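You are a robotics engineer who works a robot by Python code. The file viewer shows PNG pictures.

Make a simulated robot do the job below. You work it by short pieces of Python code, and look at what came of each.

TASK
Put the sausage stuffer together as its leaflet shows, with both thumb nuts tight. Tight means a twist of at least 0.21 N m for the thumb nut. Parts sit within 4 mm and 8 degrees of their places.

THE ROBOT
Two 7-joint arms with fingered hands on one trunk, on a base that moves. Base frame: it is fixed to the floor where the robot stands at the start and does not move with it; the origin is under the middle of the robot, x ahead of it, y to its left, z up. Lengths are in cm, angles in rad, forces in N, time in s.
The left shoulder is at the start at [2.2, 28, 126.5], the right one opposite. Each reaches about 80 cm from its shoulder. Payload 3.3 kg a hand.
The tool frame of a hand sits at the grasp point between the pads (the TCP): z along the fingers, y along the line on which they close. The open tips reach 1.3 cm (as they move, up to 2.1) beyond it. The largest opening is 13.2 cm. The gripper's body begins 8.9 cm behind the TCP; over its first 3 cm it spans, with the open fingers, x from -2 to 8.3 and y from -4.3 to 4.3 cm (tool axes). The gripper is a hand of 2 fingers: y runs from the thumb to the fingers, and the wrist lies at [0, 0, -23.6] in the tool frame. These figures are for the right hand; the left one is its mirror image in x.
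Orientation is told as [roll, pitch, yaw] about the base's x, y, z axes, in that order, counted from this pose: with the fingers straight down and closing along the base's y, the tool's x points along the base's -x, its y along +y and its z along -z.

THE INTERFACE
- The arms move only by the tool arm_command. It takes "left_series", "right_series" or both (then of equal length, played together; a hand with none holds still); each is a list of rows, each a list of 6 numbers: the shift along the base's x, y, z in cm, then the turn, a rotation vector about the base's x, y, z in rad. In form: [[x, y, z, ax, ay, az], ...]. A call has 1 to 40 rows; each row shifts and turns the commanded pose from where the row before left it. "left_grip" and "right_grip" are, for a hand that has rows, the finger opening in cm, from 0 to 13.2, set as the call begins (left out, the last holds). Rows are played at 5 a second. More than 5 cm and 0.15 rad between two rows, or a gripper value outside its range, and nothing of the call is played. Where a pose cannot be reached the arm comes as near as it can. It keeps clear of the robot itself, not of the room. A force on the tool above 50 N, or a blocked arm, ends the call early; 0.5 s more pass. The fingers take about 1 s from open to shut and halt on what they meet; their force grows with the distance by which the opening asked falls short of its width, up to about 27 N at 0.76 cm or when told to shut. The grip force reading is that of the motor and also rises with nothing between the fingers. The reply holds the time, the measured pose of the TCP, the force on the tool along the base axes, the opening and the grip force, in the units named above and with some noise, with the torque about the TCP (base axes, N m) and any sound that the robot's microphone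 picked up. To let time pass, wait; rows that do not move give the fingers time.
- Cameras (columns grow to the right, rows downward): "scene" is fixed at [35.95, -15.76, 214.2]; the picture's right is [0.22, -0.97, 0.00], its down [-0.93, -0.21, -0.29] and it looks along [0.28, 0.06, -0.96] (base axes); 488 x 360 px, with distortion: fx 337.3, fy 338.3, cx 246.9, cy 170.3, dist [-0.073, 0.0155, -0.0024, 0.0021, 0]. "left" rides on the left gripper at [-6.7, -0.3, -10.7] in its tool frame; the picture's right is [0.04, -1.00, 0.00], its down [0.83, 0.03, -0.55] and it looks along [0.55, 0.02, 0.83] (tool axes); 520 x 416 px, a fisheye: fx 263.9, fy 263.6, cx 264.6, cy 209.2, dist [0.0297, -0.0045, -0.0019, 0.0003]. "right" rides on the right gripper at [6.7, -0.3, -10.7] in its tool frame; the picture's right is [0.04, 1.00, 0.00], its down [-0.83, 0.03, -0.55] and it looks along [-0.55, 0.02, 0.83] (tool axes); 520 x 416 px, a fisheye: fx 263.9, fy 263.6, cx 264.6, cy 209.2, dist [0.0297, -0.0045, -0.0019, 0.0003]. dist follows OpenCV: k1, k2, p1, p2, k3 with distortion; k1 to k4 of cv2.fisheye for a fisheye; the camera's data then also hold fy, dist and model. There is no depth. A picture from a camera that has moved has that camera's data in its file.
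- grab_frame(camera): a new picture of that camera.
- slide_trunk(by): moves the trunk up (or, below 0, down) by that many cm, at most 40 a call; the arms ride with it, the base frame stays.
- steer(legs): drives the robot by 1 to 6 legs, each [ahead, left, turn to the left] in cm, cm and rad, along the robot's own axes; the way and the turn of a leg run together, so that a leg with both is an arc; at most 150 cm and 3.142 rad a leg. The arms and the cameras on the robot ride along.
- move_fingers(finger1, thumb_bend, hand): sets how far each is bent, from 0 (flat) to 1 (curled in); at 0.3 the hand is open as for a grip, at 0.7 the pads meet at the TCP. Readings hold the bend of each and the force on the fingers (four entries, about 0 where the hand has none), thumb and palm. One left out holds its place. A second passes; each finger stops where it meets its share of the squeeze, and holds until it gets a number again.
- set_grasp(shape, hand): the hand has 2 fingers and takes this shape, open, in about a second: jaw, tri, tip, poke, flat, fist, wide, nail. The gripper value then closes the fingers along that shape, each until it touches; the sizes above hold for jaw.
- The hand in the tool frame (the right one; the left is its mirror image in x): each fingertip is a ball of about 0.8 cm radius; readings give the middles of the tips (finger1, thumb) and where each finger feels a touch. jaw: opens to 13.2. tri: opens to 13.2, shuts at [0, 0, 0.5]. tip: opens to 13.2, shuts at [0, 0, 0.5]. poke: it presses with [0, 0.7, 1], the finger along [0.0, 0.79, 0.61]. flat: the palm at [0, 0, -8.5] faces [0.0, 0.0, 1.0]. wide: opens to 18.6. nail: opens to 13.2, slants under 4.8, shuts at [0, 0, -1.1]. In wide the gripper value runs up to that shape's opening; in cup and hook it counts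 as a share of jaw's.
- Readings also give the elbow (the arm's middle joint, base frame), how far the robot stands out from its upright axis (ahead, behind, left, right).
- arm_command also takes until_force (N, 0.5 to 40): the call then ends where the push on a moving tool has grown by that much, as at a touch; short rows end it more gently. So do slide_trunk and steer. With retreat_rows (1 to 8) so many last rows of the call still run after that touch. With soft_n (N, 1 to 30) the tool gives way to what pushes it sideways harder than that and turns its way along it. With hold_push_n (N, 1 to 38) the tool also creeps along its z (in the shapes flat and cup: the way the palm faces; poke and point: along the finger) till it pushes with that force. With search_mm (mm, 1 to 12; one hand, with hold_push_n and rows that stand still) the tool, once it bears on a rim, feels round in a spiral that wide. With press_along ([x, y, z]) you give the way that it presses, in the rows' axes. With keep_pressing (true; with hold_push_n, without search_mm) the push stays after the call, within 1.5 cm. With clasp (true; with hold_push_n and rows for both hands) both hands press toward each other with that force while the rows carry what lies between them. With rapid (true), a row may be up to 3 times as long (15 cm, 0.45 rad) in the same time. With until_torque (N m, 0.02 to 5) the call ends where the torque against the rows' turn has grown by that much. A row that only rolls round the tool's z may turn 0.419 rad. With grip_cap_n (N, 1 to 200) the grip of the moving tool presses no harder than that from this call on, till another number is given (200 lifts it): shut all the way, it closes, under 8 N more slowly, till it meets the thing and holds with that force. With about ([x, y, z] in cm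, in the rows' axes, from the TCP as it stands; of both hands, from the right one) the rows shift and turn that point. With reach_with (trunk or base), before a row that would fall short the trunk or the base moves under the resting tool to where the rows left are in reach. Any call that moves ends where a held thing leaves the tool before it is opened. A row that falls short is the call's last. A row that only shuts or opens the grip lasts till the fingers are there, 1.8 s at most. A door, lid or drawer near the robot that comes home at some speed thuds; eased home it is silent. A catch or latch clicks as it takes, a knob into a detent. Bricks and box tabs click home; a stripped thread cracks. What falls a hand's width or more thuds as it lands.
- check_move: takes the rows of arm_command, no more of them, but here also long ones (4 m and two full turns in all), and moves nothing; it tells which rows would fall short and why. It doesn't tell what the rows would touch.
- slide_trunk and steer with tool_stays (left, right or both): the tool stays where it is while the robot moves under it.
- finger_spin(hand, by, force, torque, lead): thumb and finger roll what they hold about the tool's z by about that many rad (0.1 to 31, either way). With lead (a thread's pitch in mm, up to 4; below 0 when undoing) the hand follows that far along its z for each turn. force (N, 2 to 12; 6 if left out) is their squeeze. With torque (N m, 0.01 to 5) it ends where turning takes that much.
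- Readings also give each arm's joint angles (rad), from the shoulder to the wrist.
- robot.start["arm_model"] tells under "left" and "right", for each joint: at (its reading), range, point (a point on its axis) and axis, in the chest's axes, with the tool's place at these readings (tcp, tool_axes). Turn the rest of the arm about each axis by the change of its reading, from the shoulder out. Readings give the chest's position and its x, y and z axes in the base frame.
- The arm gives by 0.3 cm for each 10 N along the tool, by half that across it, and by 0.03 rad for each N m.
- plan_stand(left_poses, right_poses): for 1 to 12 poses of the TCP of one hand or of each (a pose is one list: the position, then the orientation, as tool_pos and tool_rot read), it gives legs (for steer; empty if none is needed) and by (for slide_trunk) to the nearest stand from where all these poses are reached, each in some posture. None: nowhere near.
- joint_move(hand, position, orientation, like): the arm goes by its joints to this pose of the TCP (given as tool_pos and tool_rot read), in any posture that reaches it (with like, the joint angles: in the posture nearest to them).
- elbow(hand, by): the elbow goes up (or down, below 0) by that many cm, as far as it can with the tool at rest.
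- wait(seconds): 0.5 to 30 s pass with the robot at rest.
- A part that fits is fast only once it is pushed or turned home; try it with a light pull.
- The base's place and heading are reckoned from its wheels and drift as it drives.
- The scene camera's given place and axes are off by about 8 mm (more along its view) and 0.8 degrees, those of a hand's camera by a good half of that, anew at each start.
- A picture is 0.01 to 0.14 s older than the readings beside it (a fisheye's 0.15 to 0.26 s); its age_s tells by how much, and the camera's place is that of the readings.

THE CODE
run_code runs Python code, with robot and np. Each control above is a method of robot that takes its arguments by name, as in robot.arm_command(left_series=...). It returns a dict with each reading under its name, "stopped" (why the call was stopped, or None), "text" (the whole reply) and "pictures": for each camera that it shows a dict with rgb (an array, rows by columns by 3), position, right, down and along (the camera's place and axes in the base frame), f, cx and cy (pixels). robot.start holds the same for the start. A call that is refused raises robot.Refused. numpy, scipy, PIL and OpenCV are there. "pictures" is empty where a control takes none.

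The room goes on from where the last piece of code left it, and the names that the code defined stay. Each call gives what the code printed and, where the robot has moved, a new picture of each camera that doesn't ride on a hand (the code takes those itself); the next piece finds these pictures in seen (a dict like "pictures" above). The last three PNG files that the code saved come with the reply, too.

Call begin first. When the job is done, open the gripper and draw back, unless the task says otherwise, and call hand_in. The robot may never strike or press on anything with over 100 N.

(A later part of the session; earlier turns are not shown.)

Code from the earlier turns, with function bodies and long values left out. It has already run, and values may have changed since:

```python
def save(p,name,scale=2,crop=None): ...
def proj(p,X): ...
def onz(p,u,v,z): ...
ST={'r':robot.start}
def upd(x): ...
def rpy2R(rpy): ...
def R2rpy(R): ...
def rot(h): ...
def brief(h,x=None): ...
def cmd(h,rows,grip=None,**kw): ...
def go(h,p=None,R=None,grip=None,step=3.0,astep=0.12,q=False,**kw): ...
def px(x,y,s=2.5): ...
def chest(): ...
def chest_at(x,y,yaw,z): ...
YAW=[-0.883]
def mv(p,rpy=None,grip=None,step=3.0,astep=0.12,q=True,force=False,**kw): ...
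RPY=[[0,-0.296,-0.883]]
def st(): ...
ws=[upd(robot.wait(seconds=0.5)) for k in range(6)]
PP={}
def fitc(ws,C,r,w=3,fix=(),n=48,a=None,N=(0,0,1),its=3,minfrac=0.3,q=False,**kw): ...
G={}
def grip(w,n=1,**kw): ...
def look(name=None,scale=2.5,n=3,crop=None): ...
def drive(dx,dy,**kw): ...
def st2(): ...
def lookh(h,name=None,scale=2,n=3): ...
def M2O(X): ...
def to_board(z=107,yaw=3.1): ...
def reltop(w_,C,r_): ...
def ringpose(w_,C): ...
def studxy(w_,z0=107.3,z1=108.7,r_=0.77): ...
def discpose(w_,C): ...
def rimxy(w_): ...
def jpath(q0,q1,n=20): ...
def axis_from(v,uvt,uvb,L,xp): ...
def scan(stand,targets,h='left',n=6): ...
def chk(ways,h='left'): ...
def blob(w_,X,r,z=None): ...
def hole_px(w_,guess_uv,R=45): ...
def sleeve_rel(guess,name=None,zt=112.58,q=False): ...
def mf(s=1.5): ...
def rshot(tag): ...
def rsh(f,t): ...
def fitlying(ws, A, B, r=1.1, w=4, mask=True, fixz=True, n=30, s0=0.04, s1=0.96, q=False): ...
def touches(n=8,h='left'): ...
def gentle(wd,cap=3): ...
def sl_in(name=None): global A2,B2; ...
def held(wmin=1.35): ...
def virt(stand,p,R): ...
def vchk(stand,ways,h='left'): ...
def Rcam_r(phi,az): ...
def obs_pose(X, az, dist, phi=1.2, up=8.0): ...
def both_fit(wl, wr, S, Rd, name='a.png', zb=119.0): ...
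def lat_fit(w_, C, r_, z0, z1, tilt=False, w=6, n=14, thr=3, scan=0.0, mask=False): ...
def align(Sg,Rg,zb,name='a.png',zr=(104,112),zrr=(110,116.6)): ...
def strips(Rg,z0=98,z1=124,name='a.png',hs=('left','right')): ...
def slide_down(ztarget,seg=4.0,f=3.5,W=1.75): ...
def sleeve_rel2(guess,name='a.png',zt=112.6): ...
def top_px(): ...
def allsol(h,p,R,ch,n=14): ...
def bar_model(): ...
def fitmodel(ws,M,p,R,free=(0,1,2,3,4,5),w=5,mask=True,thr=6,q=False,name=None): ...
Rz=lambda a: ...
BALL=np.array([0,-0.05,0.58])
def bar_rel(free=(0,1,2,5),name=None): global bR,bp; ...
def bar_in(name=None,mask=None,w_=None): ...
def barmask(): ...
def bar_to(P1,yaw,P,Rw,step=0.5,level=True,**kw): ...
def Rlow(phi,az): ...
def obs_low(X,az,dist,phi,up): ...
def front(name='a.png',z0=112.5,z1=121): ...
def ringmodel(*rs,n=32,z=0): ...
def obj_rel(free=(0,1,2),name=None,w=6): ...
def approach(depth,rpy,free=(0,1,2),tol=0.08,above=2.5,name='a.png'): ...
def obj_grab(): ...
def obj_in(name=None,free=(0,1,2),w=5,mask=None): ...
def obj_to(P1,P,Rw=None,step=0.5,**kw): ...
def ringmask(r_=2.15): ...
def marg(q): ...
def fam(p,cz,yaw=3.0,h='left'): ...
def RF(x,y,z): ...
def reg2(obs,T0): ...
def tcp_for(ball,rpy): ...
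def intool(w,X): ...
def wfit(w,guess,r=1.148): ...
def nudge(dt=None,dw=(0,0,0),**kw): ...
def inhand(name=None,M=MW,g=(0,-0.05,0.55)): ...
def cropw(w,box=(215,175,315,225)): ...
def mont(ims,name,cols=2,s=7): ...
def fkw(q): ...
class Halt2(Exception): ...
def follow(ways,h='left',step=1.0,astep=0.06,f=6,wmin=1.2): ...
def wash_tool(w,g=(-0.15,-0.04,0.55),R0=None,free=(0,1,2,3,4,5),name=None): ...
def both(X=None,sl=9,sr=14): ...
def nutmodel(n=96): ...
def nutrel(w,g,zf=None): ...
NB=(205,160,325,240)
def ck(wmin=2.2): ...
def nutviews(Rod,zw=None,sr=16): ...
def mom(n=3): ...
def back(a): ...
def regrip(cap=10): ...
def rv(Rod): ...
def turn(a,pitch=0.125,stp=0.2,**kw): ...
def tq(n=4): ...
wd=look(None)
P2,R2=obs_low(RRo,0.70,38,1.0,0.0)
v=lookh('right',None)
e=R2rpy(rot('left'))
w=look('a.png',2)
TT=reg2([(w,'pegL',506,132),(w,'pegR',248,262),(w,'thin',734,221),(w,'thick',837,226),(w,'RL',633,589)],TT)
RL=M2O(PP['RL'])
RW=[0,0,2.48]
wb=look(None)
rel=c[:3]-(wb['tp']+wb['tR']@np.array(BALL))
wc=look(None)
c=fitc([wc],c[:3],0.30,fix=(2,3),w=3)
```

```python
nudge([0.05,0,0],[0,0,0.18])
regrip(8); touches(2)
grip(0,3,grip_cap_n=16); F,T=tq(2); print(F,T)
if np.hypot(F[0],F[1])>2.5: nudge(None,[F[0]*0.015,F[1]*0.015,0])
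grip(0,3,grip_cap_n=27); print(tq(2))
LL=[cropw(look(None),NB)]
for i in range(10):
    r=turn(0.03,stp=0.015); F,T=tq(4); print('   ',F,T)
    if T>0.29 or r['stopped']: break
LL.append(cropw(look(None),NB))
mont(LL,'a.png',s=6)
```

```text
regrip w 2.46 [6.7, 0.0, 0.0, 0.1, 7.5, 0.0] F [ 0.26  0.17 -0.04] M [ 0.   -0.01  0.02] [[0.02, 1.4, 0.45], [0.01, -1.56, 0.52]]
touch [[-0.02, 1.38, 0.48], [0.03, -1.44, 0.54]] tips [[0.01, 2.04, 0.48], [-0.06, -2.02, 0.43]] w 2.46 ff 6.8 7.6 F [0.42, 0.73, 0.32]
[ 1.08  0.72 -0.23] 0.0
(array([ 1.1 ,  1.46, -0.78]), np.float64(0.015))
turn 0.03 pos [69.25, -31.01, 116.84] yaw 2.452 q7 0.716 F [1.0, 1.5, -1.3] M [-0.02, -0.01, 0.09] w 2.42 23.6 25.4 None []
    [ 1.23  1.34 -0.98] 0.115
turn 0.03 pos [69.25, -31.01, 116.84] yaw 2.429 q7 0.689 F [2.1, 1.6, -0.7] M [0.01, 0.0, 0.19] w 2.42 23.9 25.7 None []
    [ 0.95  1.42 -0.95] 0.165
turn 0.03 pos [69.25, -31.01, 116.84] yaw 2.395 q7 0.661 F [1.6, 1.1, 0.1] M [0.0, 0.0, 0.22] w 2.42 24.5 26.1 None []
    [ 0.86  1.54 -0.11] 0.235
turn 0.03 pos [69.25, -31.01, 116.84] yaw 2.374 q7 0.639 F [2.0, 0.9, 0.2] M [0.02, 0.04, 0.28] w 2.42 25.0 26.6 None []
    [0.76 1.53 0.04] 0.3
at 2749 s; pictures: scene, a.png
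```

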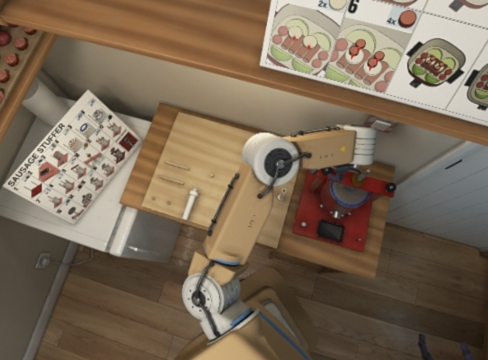

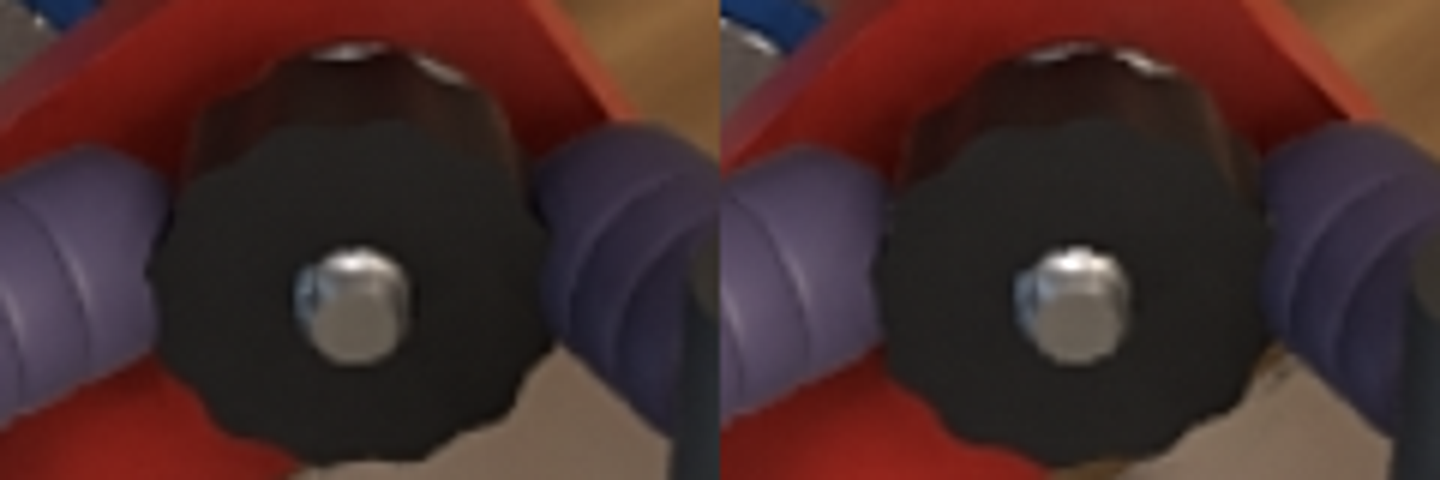

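```python
grip(0,2,grip_cap_n=12); grip(3.9,4,grip_cap_n=7)
cmd('left',[[0,0,0.5,0,0,0]]*5,until_force=4)
e=R2rpy(rot('left')); YAW[0]=e[2]; RPY[0]=[e[0],e[1],YAW[0]]
mv([62,-28,119.3],[0,0,2.4],until_force=6)
PP['wheel']=np.array([81.05,-10.38,92.8])
WH=M2O(PP['wheel']); SP=M2O(PP['SP']); print(WH,SP,ST['r']['robot x, y, heading'])
az=-0.06+TT[2]-0.524
for stand in ((9.2,-26.8,-0.77,140),(9,-20,-0.6,138),(10,-35,-0.5,140),(12,-40,-0.3,140),(12,-45,-0.2,144)):
    for P_ in (WH,SP+[0,0,2.2]):
        print(stand,P_.round(0),allsol('left',P_,rpy2R([0,-0.535,az]),chest_at(*stand),n=10)[:3])
```

```text
[79.208 -9.801 92.899] [ 68.637 -40.895 125.25 ] [9.17, -26.79, -0.769]
(9.2, -26.8, -0.77, 140) [ 79. -10.  93.] [(0.21, [1.3, 1.3, -2.3, 1.4, -0.1, -0.1, -2.8], [56.0, 5.0, 135.0]), (0.12, [-0.0, 1.1, -0.3, 1.3, -0.6, -0.3, 2.9], [50.0, 9.0, 127.0]), (0.07, [0.9, 1.3, -1.7, 1.4, -0.2, -0.1, -2.9], [55.0, 7.0, 134.0])]
(9.2, -26.8, -0.77, 140) [ 69. -41. 127.] [(0.15, [2.2, 0.6, -2.0, 1.7, -1.3, -0.0, -1.9], [56.0, -12.0, 154.0]), (0.09, [2.1, 0.6, -1.9, 1.7, -1.4, -0.1, -1.9], [57.0, -13.0, 153.0]), (0.08, [2.1, 0.6, -1.9, 1.7, -1.4, -0.1, -1.9], [57.0, -13.0, 153.0])]
(9, -20, -0.6, 138) [ 79. -10.  93.] [(0.5, [0.5, 0.7, -0.2, 1.1, -0.9, -0.7, 2.5], [48.0, 9.0, 119.0]), (0.19, [1.3, 0.9, -2.0, 1.2, -0.4, -0.1, -2.8], [54.0, 10.0, 131.0]), (0.19, [0.6, 0.8, -0.7, 1.1, -0.8, -0.5, 2.8], [50.0, 11.0, 123.0])]
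(9, -20, -0.6, 138) [ 69. -41. 127.] [(0.3, [2.1, 0.0, -2.1, 1.0, -1.2, 0.3, -2.1], [48.0, -14.0, 152.0]), (0.19, [2.0, 0.1, -1.9, 0.9, -1.3, 0.1, -2.3], [48.0, -14.0, 150.0]), (0.15, [2.0, 0.1, -1.8, 0.9, -1.3, 0.1, -2.3], [49.0, -14.0, 150.0])]
(10, -35, -0.5, 140) [ 79. -10.  93.] [(0.61, [0.6, 0.2, 1.0, 1.0, -0.3, -1.2, 0.8], [44.0, -12.0, 117.0]), (0.17, [0.8, 1.0, -1.1, 0.9, -0.6, 0.0, 2.8], [49.0, 2.0, 128.0]), (0.13, [0.8, 1.0, -1.2, 0.9, -0.6, 0.0, 2.9], [49.0, 3.0, 129.0])]
(10, -35, -0.5, 140) [ 69. -41. 127.] [(0.32, [2.2, 0.5, -2.0, 1.6, -1.1, 0.1, -2.1], [51.0, -13.0, 155.0]), (0.11, [2.0, 0.5, -1.7, 1.6, -1.4, -0.1, -2.1], [53.0, -13.0, 151.0]), (0.05, [2.4, 0.3, -2.5, 1.7, -0.7, 0.2, -1.8], [46.0, -15.0, 160.0])]
(12, -40, -0.3, 140) [ 79. -10.  93.] [(0.29, [1.0, 0.7, -1.5, 0.5, -0.6, 0.2, 2.7], [48.0, -5.0, 128.0]), (0.16, [1.1, 0.7, -1.6, 0.5, -0.6, 0.3, 2.8], [48.0, -4.0, 129.0]), (0.12, [1.1, 0.4, 1.7, 0.2, 0.8, -0.5, -0.7], [49.0, -7.0, 128.0])]
(12, -40, -0.3, 140) [ 69. -41. 127.] [(0.37, [2.1, 0.4, -1.9, 1.5, -1.1, 0.1, -2.2], [48.0, -14.0, 154.0]), (0.33, [2.3, 0.3, -2.2, 1.6, -0.8, 0.2, -2.0], [46.0, -15.0, 158.0]), (0.3, [2.3, 0.3, -2.3, 1.6, -0.8, 0.2, -2.0], [46.0, -15.0, 158.0])]
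(12, -45, -0.2, 144) [ 79. -10.  93.] []
(12, -45, -0.2, 144) [ 69. -41. 127.] [(0.42, [2.0, 0.4, -1.9, 1.6, -1.0, 0.0, -2.3], [47.0, -14.0, 155.0]), (0.32, [1.9, 0.4, -1.8, 1.5, -1.1, -0.0, -2.4], [47.0, -14.0, 154.0]), (0.29, [1.9, 0.4, -1.7, 1.5, -1.2, -0.1, -2.4], [48.0, -14.0, 153.0])]
at 2757 s; pictures: scene
```

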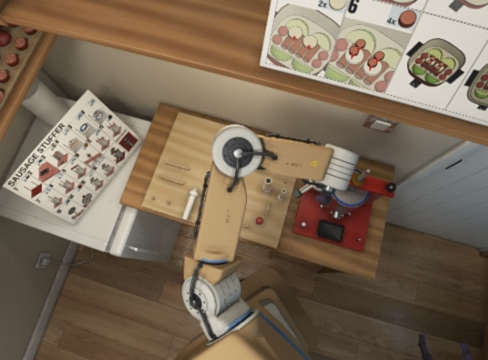

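```python
for az_ in (az,az+1.047):
    RWh=rpy2R([0,-0.535,az_]); RWp=rpy2R([0,-0.535,az])
    print(az_)
    chk([([62,-24,118],rpy2R([0,0,1.0])),([65,-20,116],rpy2R([0,-0.2,max(az_,0)])),([72,-12,110],RWh),(WH+[0,0,8],RWh),(WH+[0,0,-0.5],RWh),(WH+[0,0,18],RWh),([70,-20,120],RWp),([68,-28,127],RWp),(SP+[0,0,2.5],RWp),(SP+[0,0,-1],RWp)])
    print(allsol('left',WH,RWh,chest(),n=10)[:3])
```

```text
-0.5704671396079779
every row is in reach
[(0.58, [-0.0, 0.8, 0.3, 1.2, -0.9, -0.5, 2.4], [47.0, 5.0, 121.0]), (0.52, [0.5, 0.1, 1.3, 1.3, -0.2, -1.3, 0.7], [44.0, -13.0, 115.0]), (0.49, [0.7, 0.1, 1.4, 1.3, 0.5, -1.3, -0.1], [47.0, -17.0, 118.0])]
0.47653286039202203
every row is in reach
[(0.66, [0.3, 0.3, 0.3, 1.2, 0.7, -1.2, 1.7], [44.0, -10.0, 115.0]), (0.61, [0.3, 0.2, 0.4, 1.2, 0.8, -1.1, 1.6], [44.0, -11.0, 115.0]), (0.58, [1.1, 1.0, -1.8, 1.2, -0.9, -0.6, -1.7], [58.0, -3.0, 132.0])]
at 2757 s; pictures: scene
```

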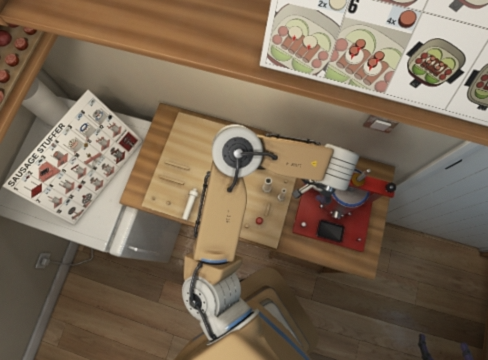

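```python
azp=az+1.047; RWr=[0,-0.535,azp]
upd(robot.set_grasp(shape='jaw',hand='left')); grip(6,2)
mv([62,-24,117],[0,0,1.0],until_force=8)
mv([66,-18,114],[0,-0.3,azp],until_force=8)
mv([74,-12,108],RWr,until_force=8)
wa=look('a.png',2)
mv(WH+[0,0,6],RWr,until_force=6)
wb=look('b.png',2); st()
```

```text
left t 2778.9 pos [79.33, -10.08, 98.91] rot [0.002, -0.533, 0.478] F [1.4, 0.5, 0.6] M [0.01, 0.0, 0.02] w 6.03 gf 0.1 stop: None
left q [1.557, 1.044, -2.206, 1.435, -0.977, -0.459, -1.463] elbow [58.18, -2.56, 138.24] chest [9.45, -27.15, 140.03]
shelf 14.3
at 2779 s; pictures: scene, a.png, b.png
```

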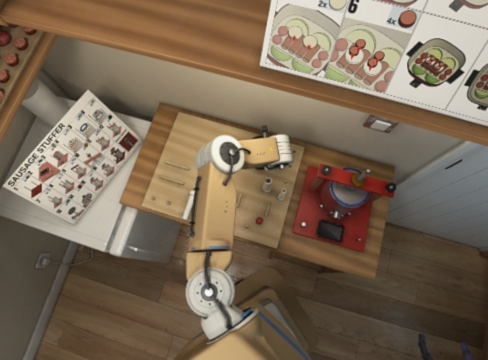

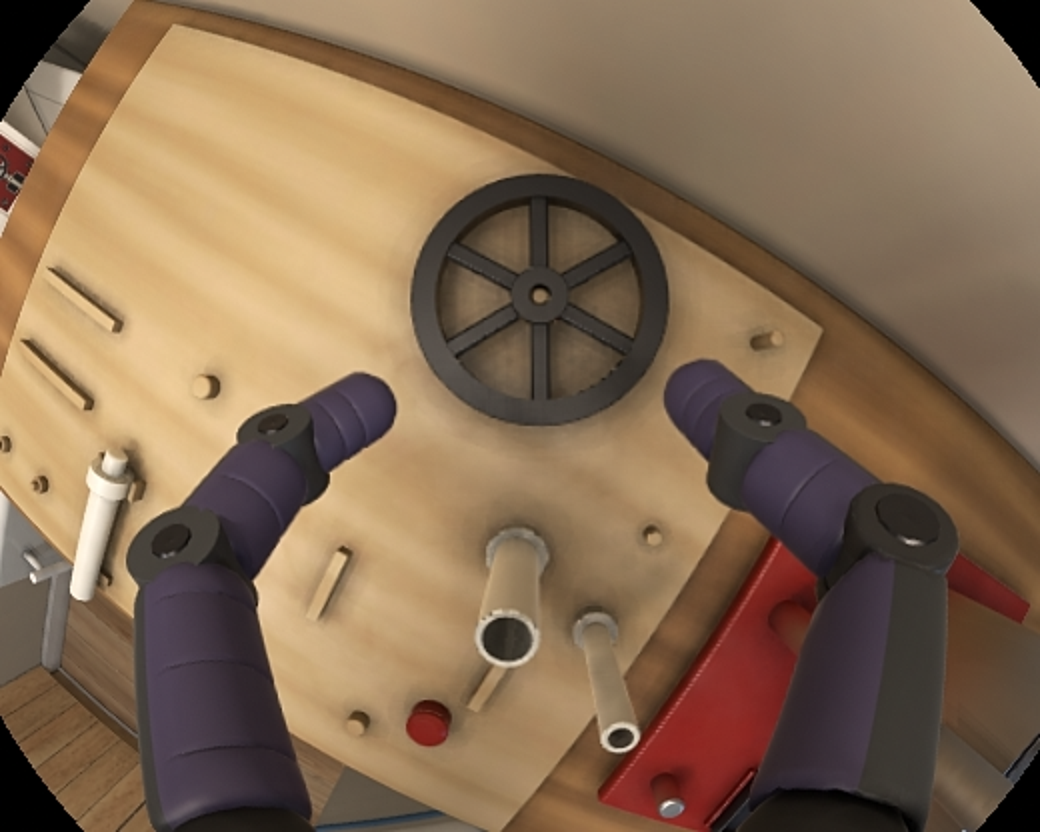

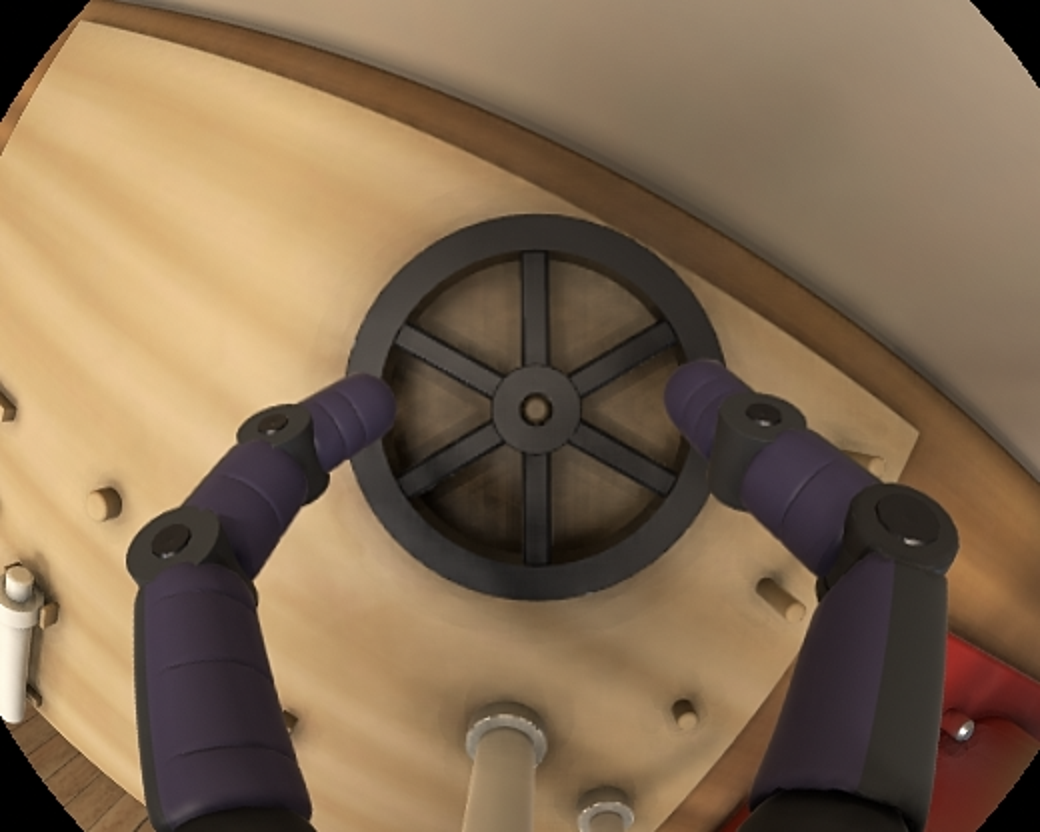

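```python
mv(WH+[-4,9,4.5],RWr,until_force=6)
wc=look(None)
mv(WH+[-11,2,6.5],[0,-0.9,0.1],until_force=6)
wd=look(None)
ws=[wa,wb,wc,wd]
G=onz(wb,*px(536,409,2),92.8); print(G)
ch_=fitc(ws,G,0.55,w=3); ch2=fitc(ws,ch_[:3],1.55,w=2); ci=fitc(ws,ch_[:3],5.4,w=3); co=fitc(ws,ch_[:3],6.6,w=3)
for w_,n_ in ((wc,'a.png'),(wd,'b.png')):
    u=np.array(proj(w_,G)).reshape(2); save(w_,n_,6,crop=(int(u[0]-110),int(u[1]-80),int(u[0]+110),int(u[1]+80)))
```

```text
Traceback (most recent call last):
  File "code310", line 3, in <module>
    mv(WH+[-11,2,6.5],[0,-0.9,0.1],until_force=6)
    ~~^^^^^^^^^^^^^^^^^^^^^^^^^^^^^^^^^^^^^^^^^^^
  File "code21", line 31, in mv
    if 'every row is in reach' not in t_: raise Halt(t_)
                                          ^^^^^^^^^^^^^^
Halt: left hand would fall short: row 5 (row 5: joint 3 at its end (1 is at the shoulder); short by 0.9 cm and 0.052 rad; another posture of the arm reaches the last pose; with reach_with the robot looks for a place from which the rows are in reach)
left fingertips at the last pose, as now bent (base frame): [[68.3, -4.0, 99.2], [69.0, -11.6, 99.2]]
at 2784 s; pictures: scene
```

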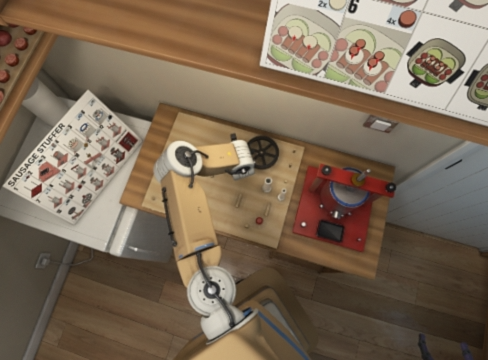

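```python
st()
ws=[wa,wb,wc]
G=onz(wb,*px(536,409,2),92.8); print(G)
ch_=fitc(ws,G,0.55,w=3); ch2=fitc(ws,ch_[:3],1.55,w=2); ci=fitc(ws,ch_[:3],5.4,w=3); co=fitc(ws,ch_[:3],6.6,w=3)
u=np.array(proj(wc,G)).reshape(2); save(wc,'a.png',6,crop=(int(u[0]-110),int(u[1]-100),int(u[0]+110),int(u[1]+100)))
save(wb,'b.png',10,crop=(218,165,318,245))
```

```text
left t 2783.9 pos [75.03, -0.62, 97.27] rot [0.0, -0.539, 0.473] F [-0.1, -0.1, -0.4] M [0.01, -0.01, 0.01] w 6.03 gf 0.0 stop: None
left q [1.417, 1.381, -2.11, 1.66, -0.836, -0.623, -1.656] elbow [54.93, 6.7, 137.81] chest [9.25, -27.04, 140.14]
shelf 16.0
[ 79.303 -10.239  92.8  ]
[ 79.281 -10.235  92.692   0.544] views 3 pts 104 mad 0.19
[ 79.273 -10.165  92.847   1.449] views 3 pts 103 mad 0.39
[ 79.279 -10.218  92.713   5.353] views 3 pts 86 mad 0.31
[ 79.242 -10.173  92.709   6.631] views 3 pts 118 mad 0.27
at 2784 s; pictures: a.png, b.png
```

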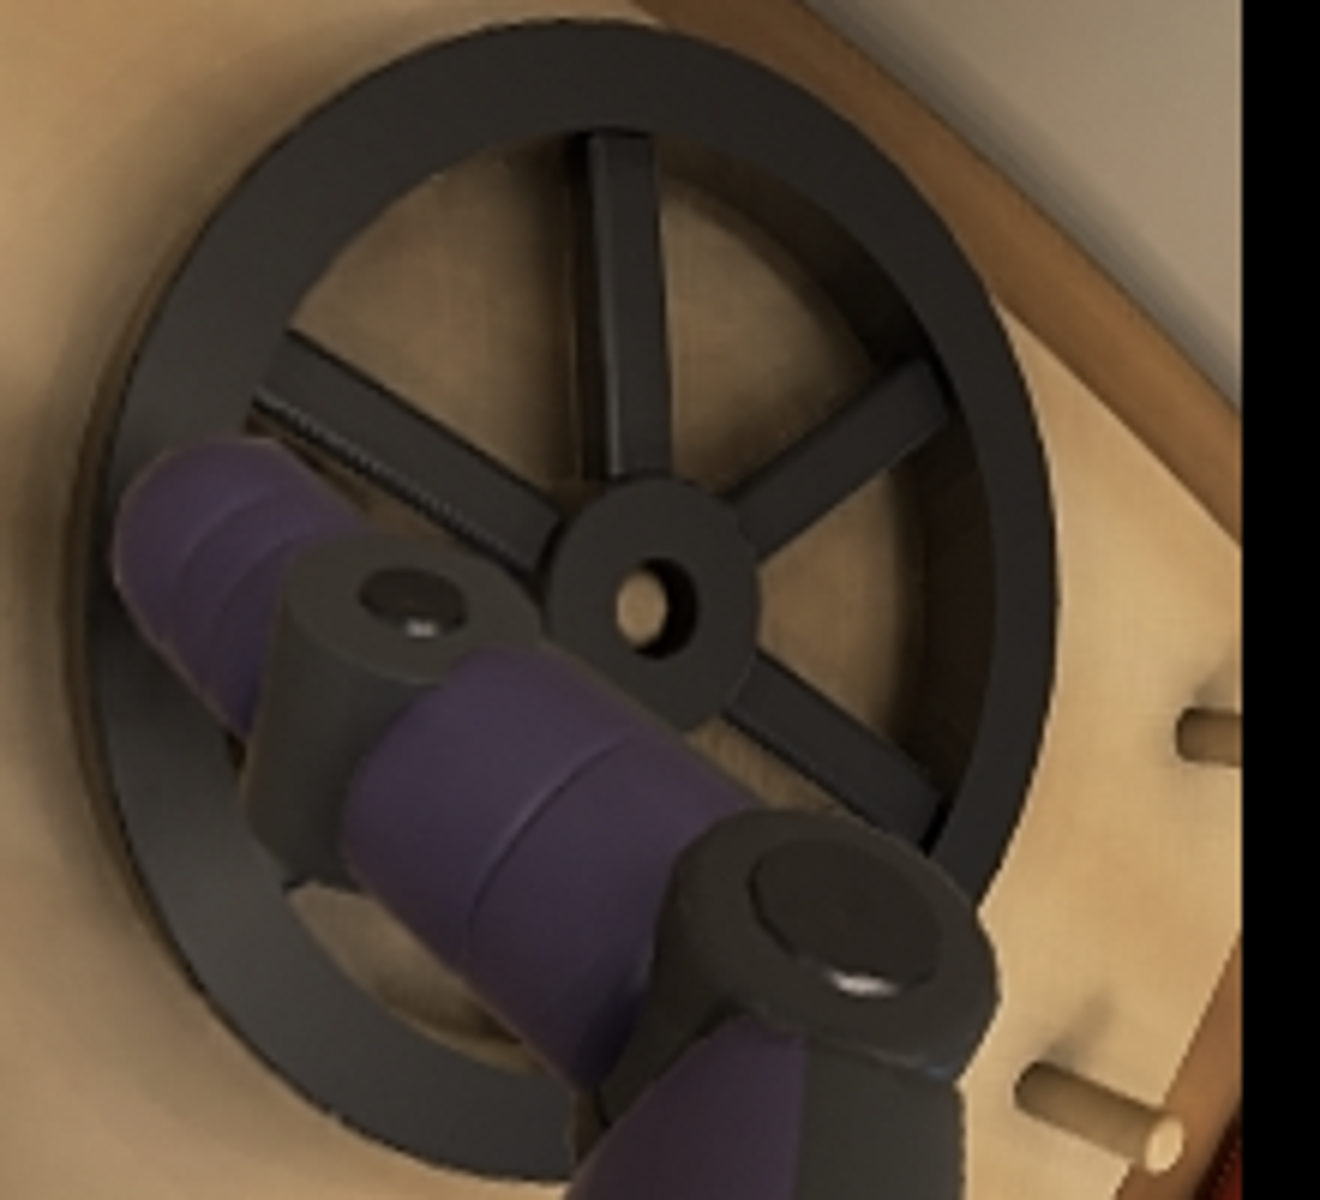

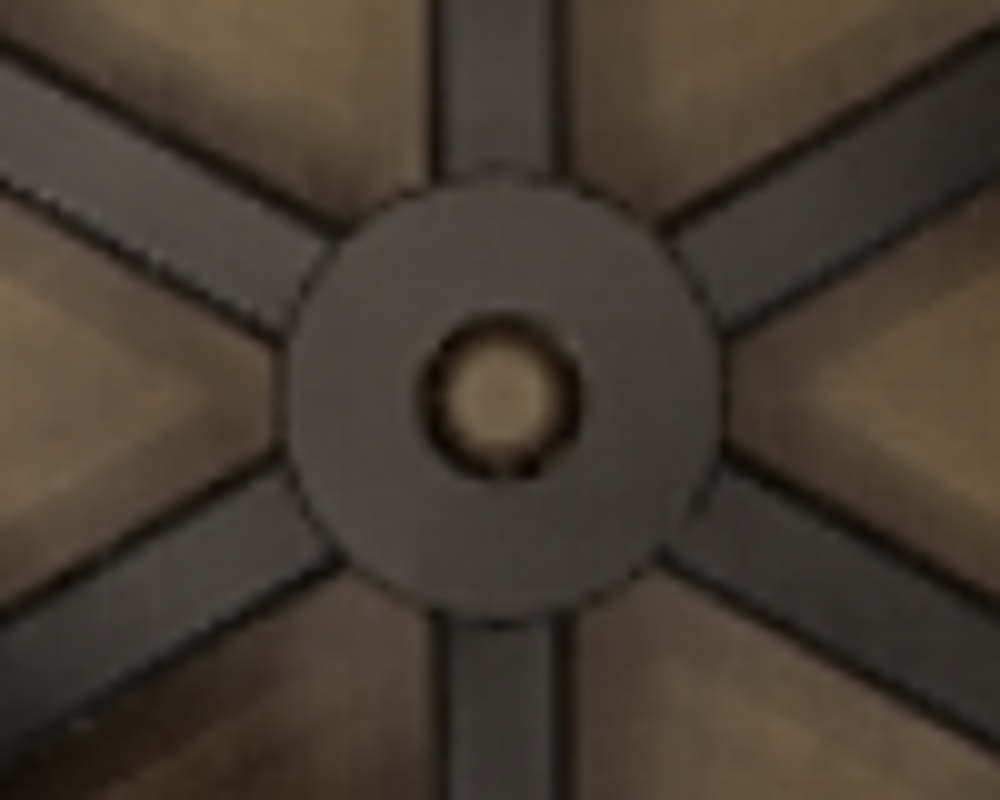

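```python
WH=np.array([79.27,-10.21,92.71])
# spoke direction from picture wb
A=onz(wb,*px(535,255,2),92.4); B=onz(wb,*px(538,562,2),92.4); sd=np.arctan2(*(A-B)[[1,0]]); print('spoke dir',sd)
RWr=[0,-0.42,float(sd)]
mv(WH+[-1,3,5],RWr,until_force=6,grip=4.7)
mv(tcp_for(WH+[0,0,1.6],RWr),RWr,until_force=4,step=1.5)
MWH=ringmodel(0.545,1.5,5.35,6.62)
def whfit(w,g,free=(0,1,2),R0=None,name=None):
    r=fitmodel([w],MWH,np.array(g,float),np.eye(3) if R0 is None else R0,free=free,q=True,w=3,name=name)
    b=w['tp']+w['tR']@np.array(BALL)
    print('wheel',r[0].round(2),'rel ball',(r[0]-b).round(2),'axis',r[1][:,2].round(3),'tool',intool(w,r[0]).round(2)); return r[0],r[1],r[0]-b
we=look('a.png',2); c,Rc,rel=whfit(we,WH)
```

```text
spoke dir 0.4528178311937199
wheel [ 79.34 -10.23  92.69] rel ball [ 0.04 -0.04 -1.48] axis [0. 0. 1.] tool [ 0.58 -0.11  1.94]
at 2790 s; pictures: scene, a.png
```

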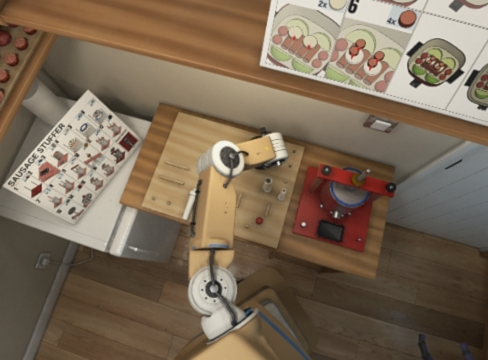

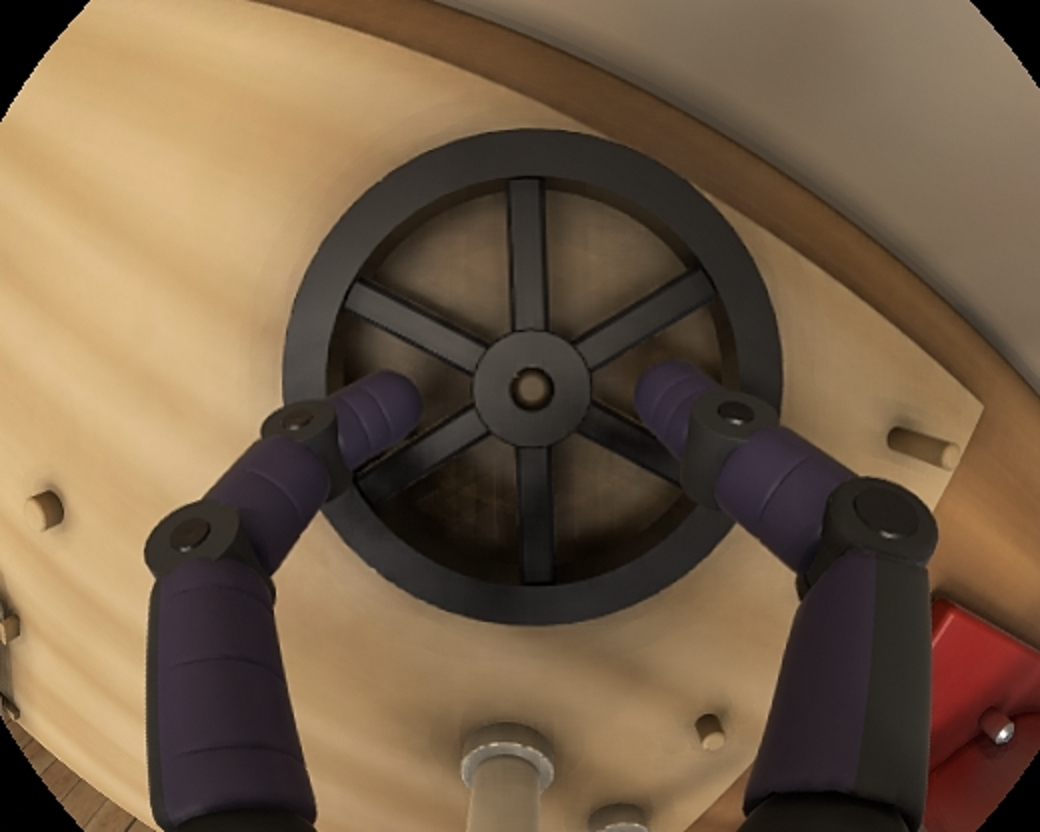

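```python
cmd('left',[[0.04/5,-0.04/5,-2.15/5,0,0,0]]*5+[[0]*6],until_force=2.5); brief('left')
wf=look(None); c,Rc,rel=whfit(wf,c)
for i in range(2):
    if np.abs(rel[:2]).max()>0.07:
        nudge(None,[rel[0]*0.8,rel[1]*0.8,0]); wf=look(None); c,Rc,rel=whfit(wf,c)
save(wf,'a.png',6,crop=(165,135,365,265))
```

```text
left t 2791.4 pos [79.08, -10.48, 92.61] rot [-0.001, -0.419, 0.456] F [-0.7, 0.1, -0.1] M [0.0, 0.0, -0.01] w 4.59 gf 0.1 stop: None
wheel [ 79.28 -10.28  92.75] rel ball [-0.04  0.1   0.64] axis [0. 0. 1.] tool [-0.27  0.05  0.  ]
wheel [ 79.28 -10.2   92.81] rel ball [-0.08  0.02  0.68] axis [0. 0. 1.] tool [-0.22  0.   -0.06]
wheel [ 79.2  -10.2   92.78] rel ball [0.08 0.09 0.57] axis [0. 0. 1.] tool [-0.33 -0.    0.11]
at 2794 s; pictures: scene, a.png
```

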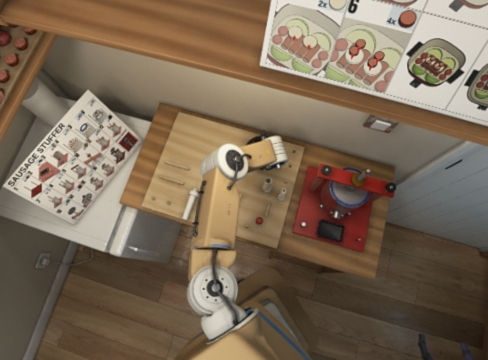

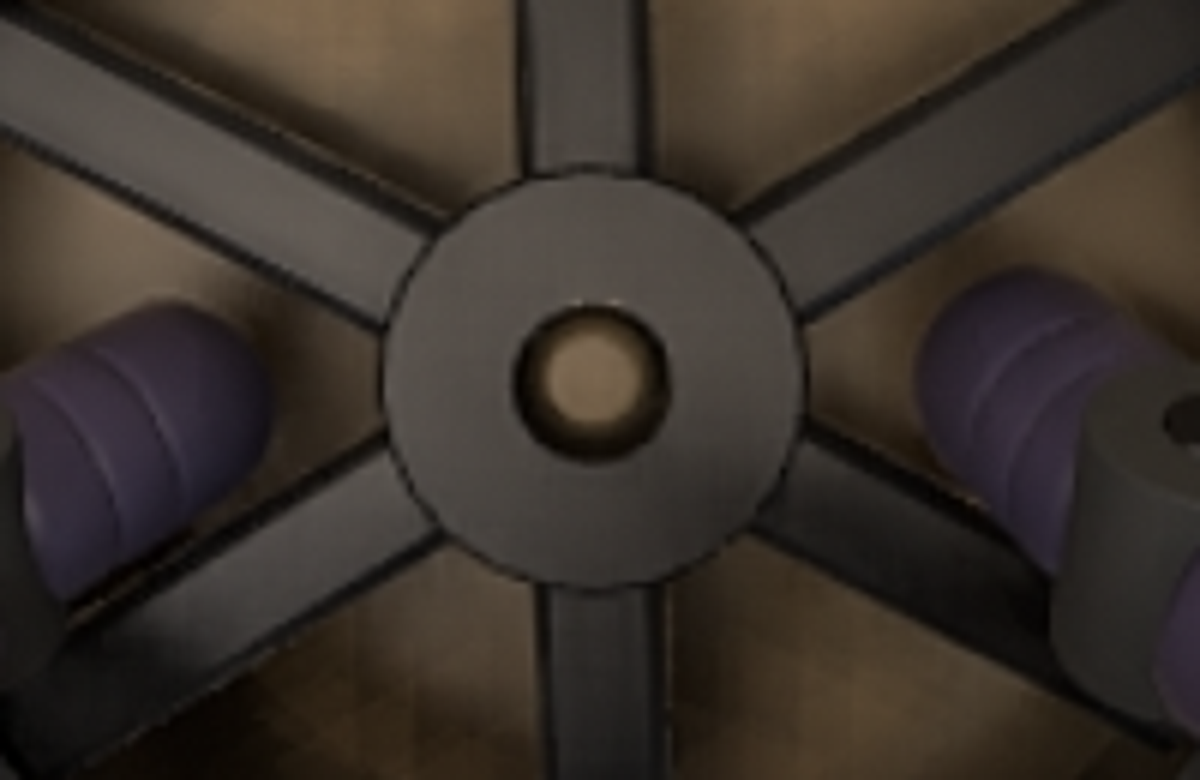

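```python
nudge(None,[0.07,0.06,-0.06])
wf=look(None); c,Rc,rel=whfit(wf,c)
gentle(3.4); touches(3)
wg=look(None); c,Rc,rel=whfit(wg,c,free=(0,1,2,3,4))
for cap in (7,12):
    grip(0,3,grip_cap_n=cap); touches(2)
    wg=look(None); c,Rc,rel=whfit(wg,c,free=(0,1,2,3,4))
save(wg,'a.png',6,crop=(165,135,365,265))
```

```text
wheel [ 79.23 -10.24  92.84] rel ball [ 0.11 -0.11  0.69] axis [0. 0. 1.] tool [-0.32 -0.19 -0.03]
touch [[0.43, 2.01, 0.32], [0.1, -2.37, 0.02]] tips [[-0.06, 2.45, 0.48], [0.05, -2.56, 0.38]] w 3.48 ff 1.9 3.4 F [1.94, -0.9, 0.43]
wheel [ 79.12 -10.22  92.83] rel ball [-0.04 -0.08  0.69] axis [-0.004 -0.     1.   ] tool [-0.21 -0.1  -0.08]
touch [[0.22, 1.9, 0.43], [0.09, -2.34, 0.09]] tips [[0.0, 2.22, 0.53], [-0.05, -2.52, 0.4]] w 3.18 ff 5.6 7.0 F [2.12, -0.62, 0.73]
wheel [ 79.11 -10.22  92.83] rel ball [-0.06 -0.09  0.69] axis [-0.013  0.006  1.   ] tool [-0.2  -0.11 -0.09]
touch [[0.09, 1.87, 0.43], [-0.02, -2.17, 0.12]] tips [[0.02, 2.06, 0.5], [0.0, -2.32, 0.43]] w 3.01 ff 10.7 12.6 F [2.68, -0.53, 0.17]
wheel [ 79.12 -10.21  92.87] rel ball [-0.14 -0.1   0.76] axis [-0.018 -0.002  1.   ] tool [-0.16 -0.08 -0.18]
at 2807 s; pictures: scene, a.png
```

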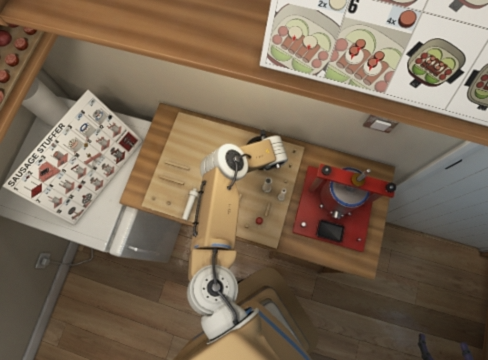

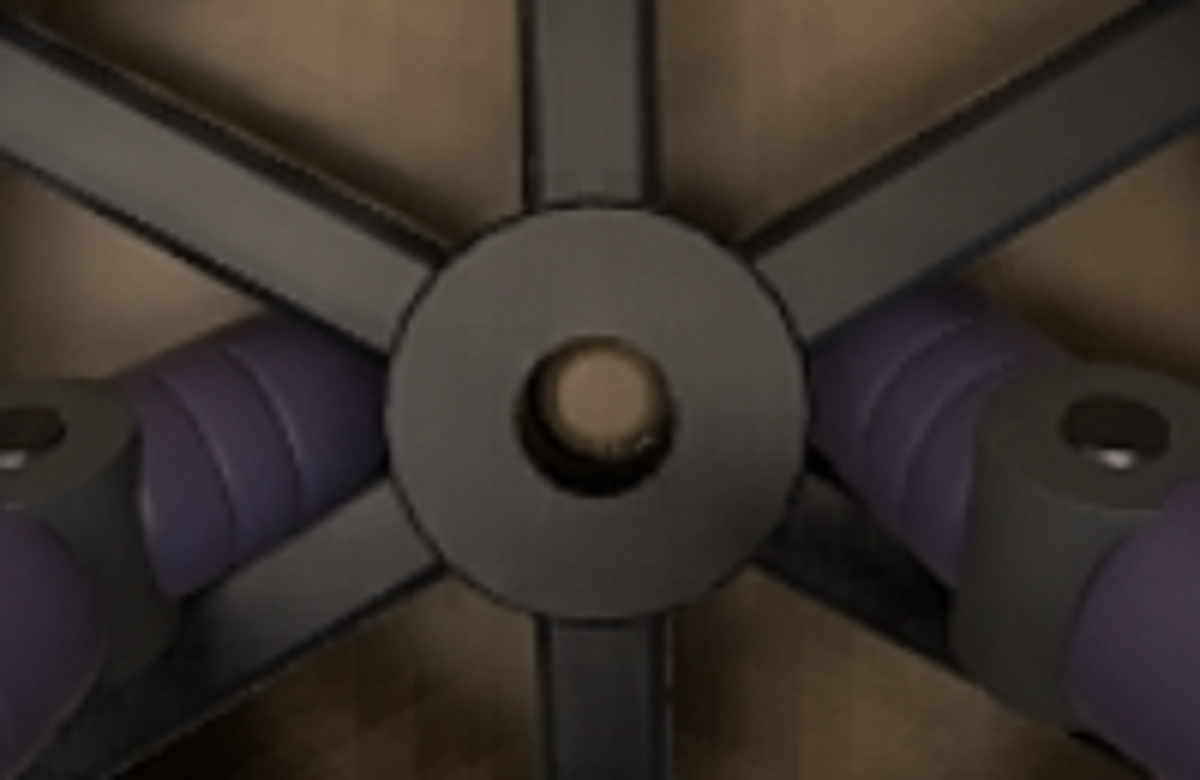

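```python
nudge(None,[0.07,-0.02,0]); print(mom(2))
r=cmd('left',[[0,0,0.1,0,0,0]]*6,until_force=12); print(mom(2))
wg=look(None); c,Rc,rel=whfit(wg,wg['tp']+wg['tR']@np.array([-0.16,-0.08,-0.18]),free=(0,1,2,3,4))
r=cmd('left',[[0,0,0.25,0,0,0]]*10,until_force=4); print(r['stopped'],mom(3))
wg=look('b.png',2); c,Rc,rel=whfit(wg,wg['tp']+wg['tR']@np.array([-0.16,-0.08,-0.18]),free=(0,1,2,3,4))
upd(robot.wait(seconds=15)); touches(2)
wg=look(None); c,Rc,rel=whfit(wg,c,free=(0,1,2,3,4))
save(wg,'a.png',6,crop=(165,135,365,265))
```

```text
(array([ 2.68, -0.6 ,  0.4 ]), array([-0.01,  0.05, -0.01]))
(array([ 0.9 , -1.15, -1.23]), array([-0.02 , -0.015,  0.   ]))
wheel [ 79.17 -10.08  93.43] rel ball [-0.17 -0.09  0.68] axis [-0.054 -0.016  0.998] tool [-0.1  -0.06 -0.12]
None (array([ 0.07,  0.19, -1.39]), array([ 0.007, -0.003, -0.017]))
wheel [ 79.11 -10.18  95.89] rel ball [-0.2   0.02  0.71] axis [-0.067 -0.007  0.998] tool [-0.13  0.06 -0.14]
touch [[0.01, 1.88, 0.48], [-0.02, -1.98, 0.28]] tips [[0.02, 2.06, 0.5], [-0.03, -2.32, 0.29]] w 2.88 ff 14.1 13.5 F [0.0, -0.1, -1.12]
wheel [ 79.11 -10.19  95.9 ] rel ball [-0.21  0.01  0.72] axis [-0.068 -0.009  0.998] tool [-0.13  0.05 -0.15]
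at 2832 s; pictures: scene, b.png, a.png
```

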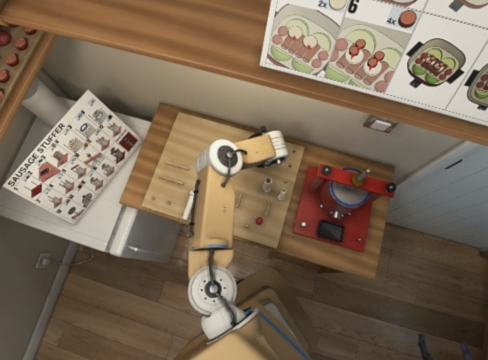

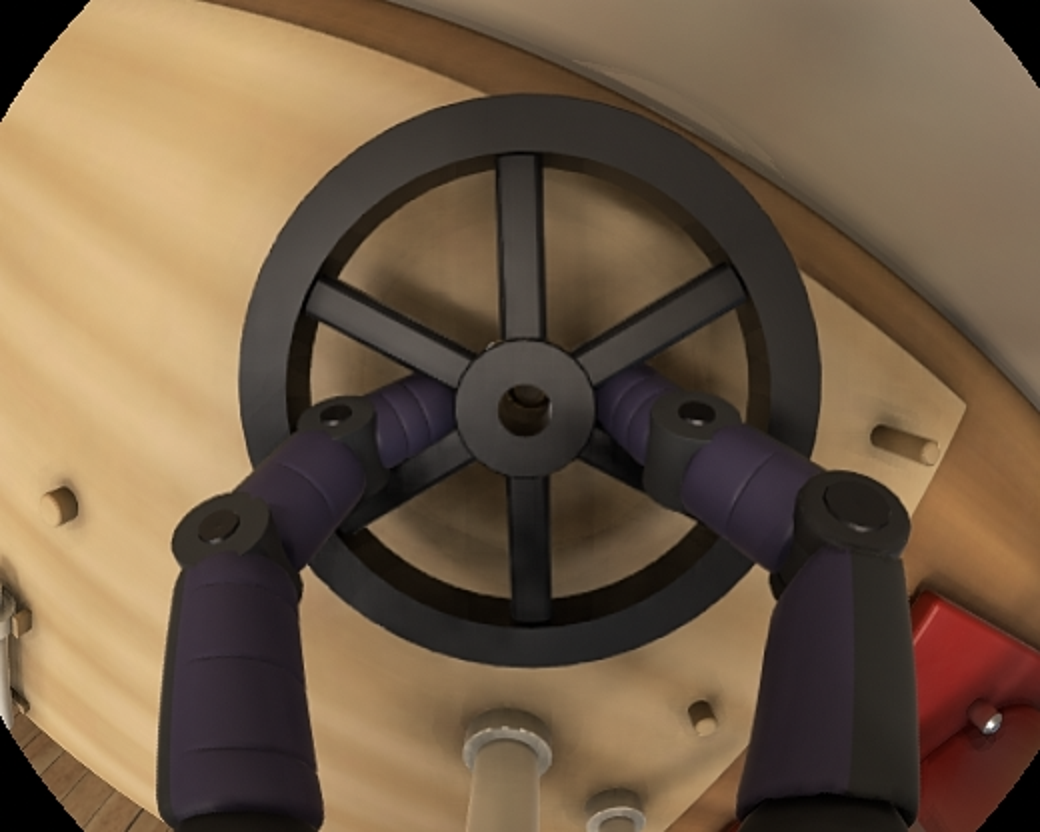

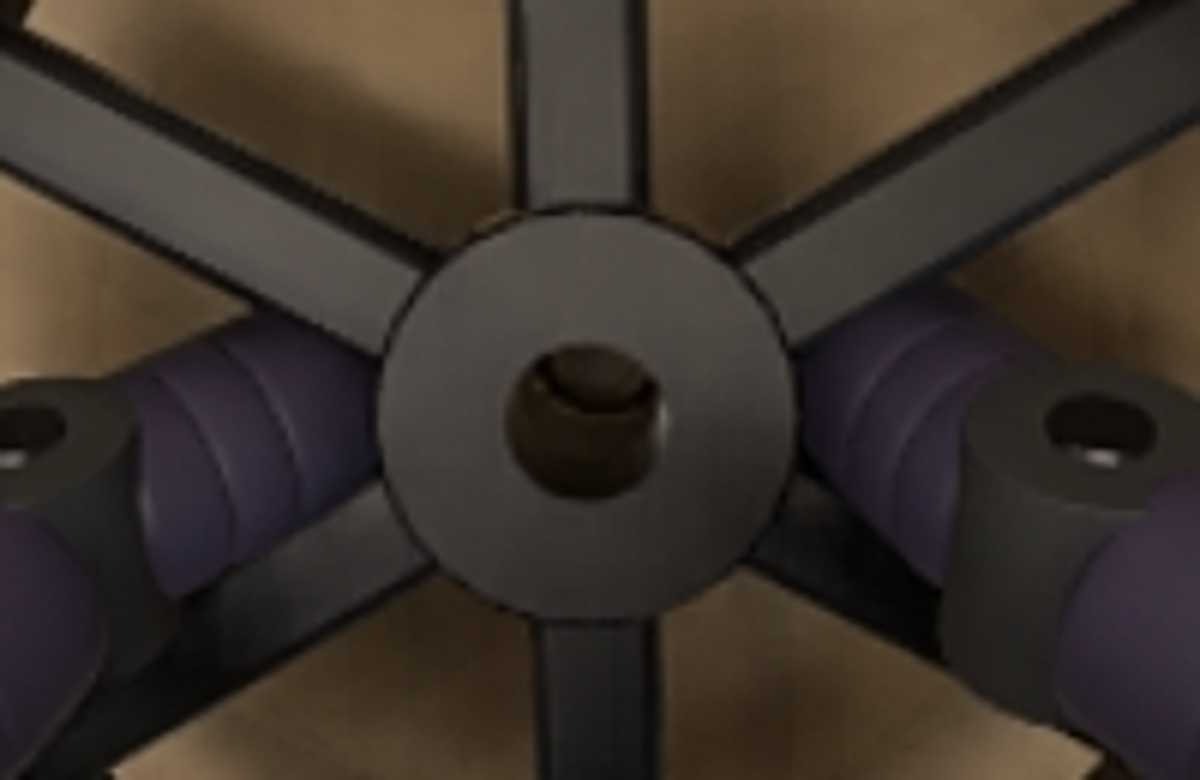

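```python
def ckw(): ck(2.3)
RWr=[0,-0.355,0.453]
mv([78,-9,109],RWr,step=1.0,until_force=6); ckw()
RWr=[0,-0.355,-0.18]
mv([70,-12,110],RWr,step=1.0,astep=0.06,until_force=6); ckw()
wg=look('a.png',2); c,Rc,rel=whfit(wg,wg['tp']+wg['tR']@np.array([-0.13,0.05,-0.15]),free=(0,1,2,3,4)); st()
Rp=rpy2R([0,-0.355,-0.55])
for stand in ((10.5,-38,-0.4,141),(11,-42,-0.35,141),(10.5,-38,-0.4,146),(9.5,-34,-0.55,143)):
    print(stand,allsol('left',SP+[0,0,2.2],Rp,chest_at(*stand),n=10)[:4])
    print('     ',allsol('left',np.array([62,-22,124.]),Rp,chest_at(*stand),n=10)[:2])
```

```text
wheel [ 69.84 -12.05 110.26] rel ball [-0.2   0.1   0.79] axis [-0.014  0.02   1.   ] tool [-0.06  0.02 -0.24]
left t 2842.6 pos [69.86, -12.07, 110.02] rot [-0.001, -0.35, -0.178] F [-0.9, 0.2, -1.6] M [0.03, -0.01, 0.02] w 2.88 gf 12.1 stop: None
left q [1.745, 1.499, -1.794, 2.049, -1.368, -0.332, -2.025] elbow [53.75, 9.14, 140.41] chest [9.41, -26.96, 140.17]
shelf 12.7
(10.5, -38, -0.4, 141) [(0.2, [2.1, 0.3, -1.9, 1.2, -1.3, 0.3, -2.3], [49.0, -18.0, 154.0]), (0.07, [2.3, 0.2, -2.5, 1.4, -0.7, 0.5, -2.0], [46.0, -19.0, 160.0]), (0.06, [2.3, 0.1, -2.5, 1.4, -0.7, 0.6, -2.0], [45.0, -19.0, 160.0]), (0.05, [2.3, 0.1, -2.5, 1.4, -0.7, 0.6, -2.0], [45.0, -19.0, 160.0])]
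      [(0.2, [2.5, 0.9, -2.4, 2.1, -1.1, 0.2, -2.2], [44.0, 2.0, 156.0]), (0.09, [2.2, 1.0, -1.9, 2.1, -1.4, 0.1, -2.2], [47.0, 3.0, 151.0])]
(11, -42, -0.35, 141) [(0.07, [2.0, 0.4, -1.8, 1.3, -1.4, 0.2, -2.4], [50.0, -18.0, 153.0])]
      [(0.18, [2.3, 1.0, -2.1, 2.1, -1.3, 0.2, -2.3], [44.0, 1.0, 152.0]), (0.05, [2.2, 1.1, -1.8, 2.0, -1.4, 0.1, -2.4], [44.0, 2.0, 150.0])]
(10.5, -38, -0.4, 146) []
      [(0.08, [1.9, 1.1, -1.7, 2.1, -1.4, -0.1, -2.2], [48.0, 3.0, 151.0]), (0.08, [1.9, 1.1, -1.7, 2.1, -1.4, -0.1, -2.2], [48.0, 3.0, 151.0])]
(9.5, -34, -0.55, 143) [(0.3, [2.1, 0.4, -2.1, 1.4, -1.2, 0.3, -2.1], [52.0, -16.0, 157.0]), (0.19, [2.1, 0.4, -2.0, 1.4, -1.3, 0.2, -2.2], [52.0, -16.0, 156.0]), (0.16, [2.3, 0.3, -2.4, 1.5, -0.9, 0.4, -2.0], [49.0, -17.0, 160.0]), (0.12, [2.0, 0.4, -1.9, 1.3, -1.3, 0.2, -2.2], [53.0, -16.0, 155.0])]
      [(0.29, [-0.4, 2.3, 0.5, 2.2, -0.9, 0.1, -2.0], [47.0, 2.0, 160.0]), (0.15, [2.4, 1.1, -2.1, 2.2, -1.3, 0.1, -2.1], [50.0, 3.0, 153.0])]
at 2843 s; pictures: scene, a.png
```

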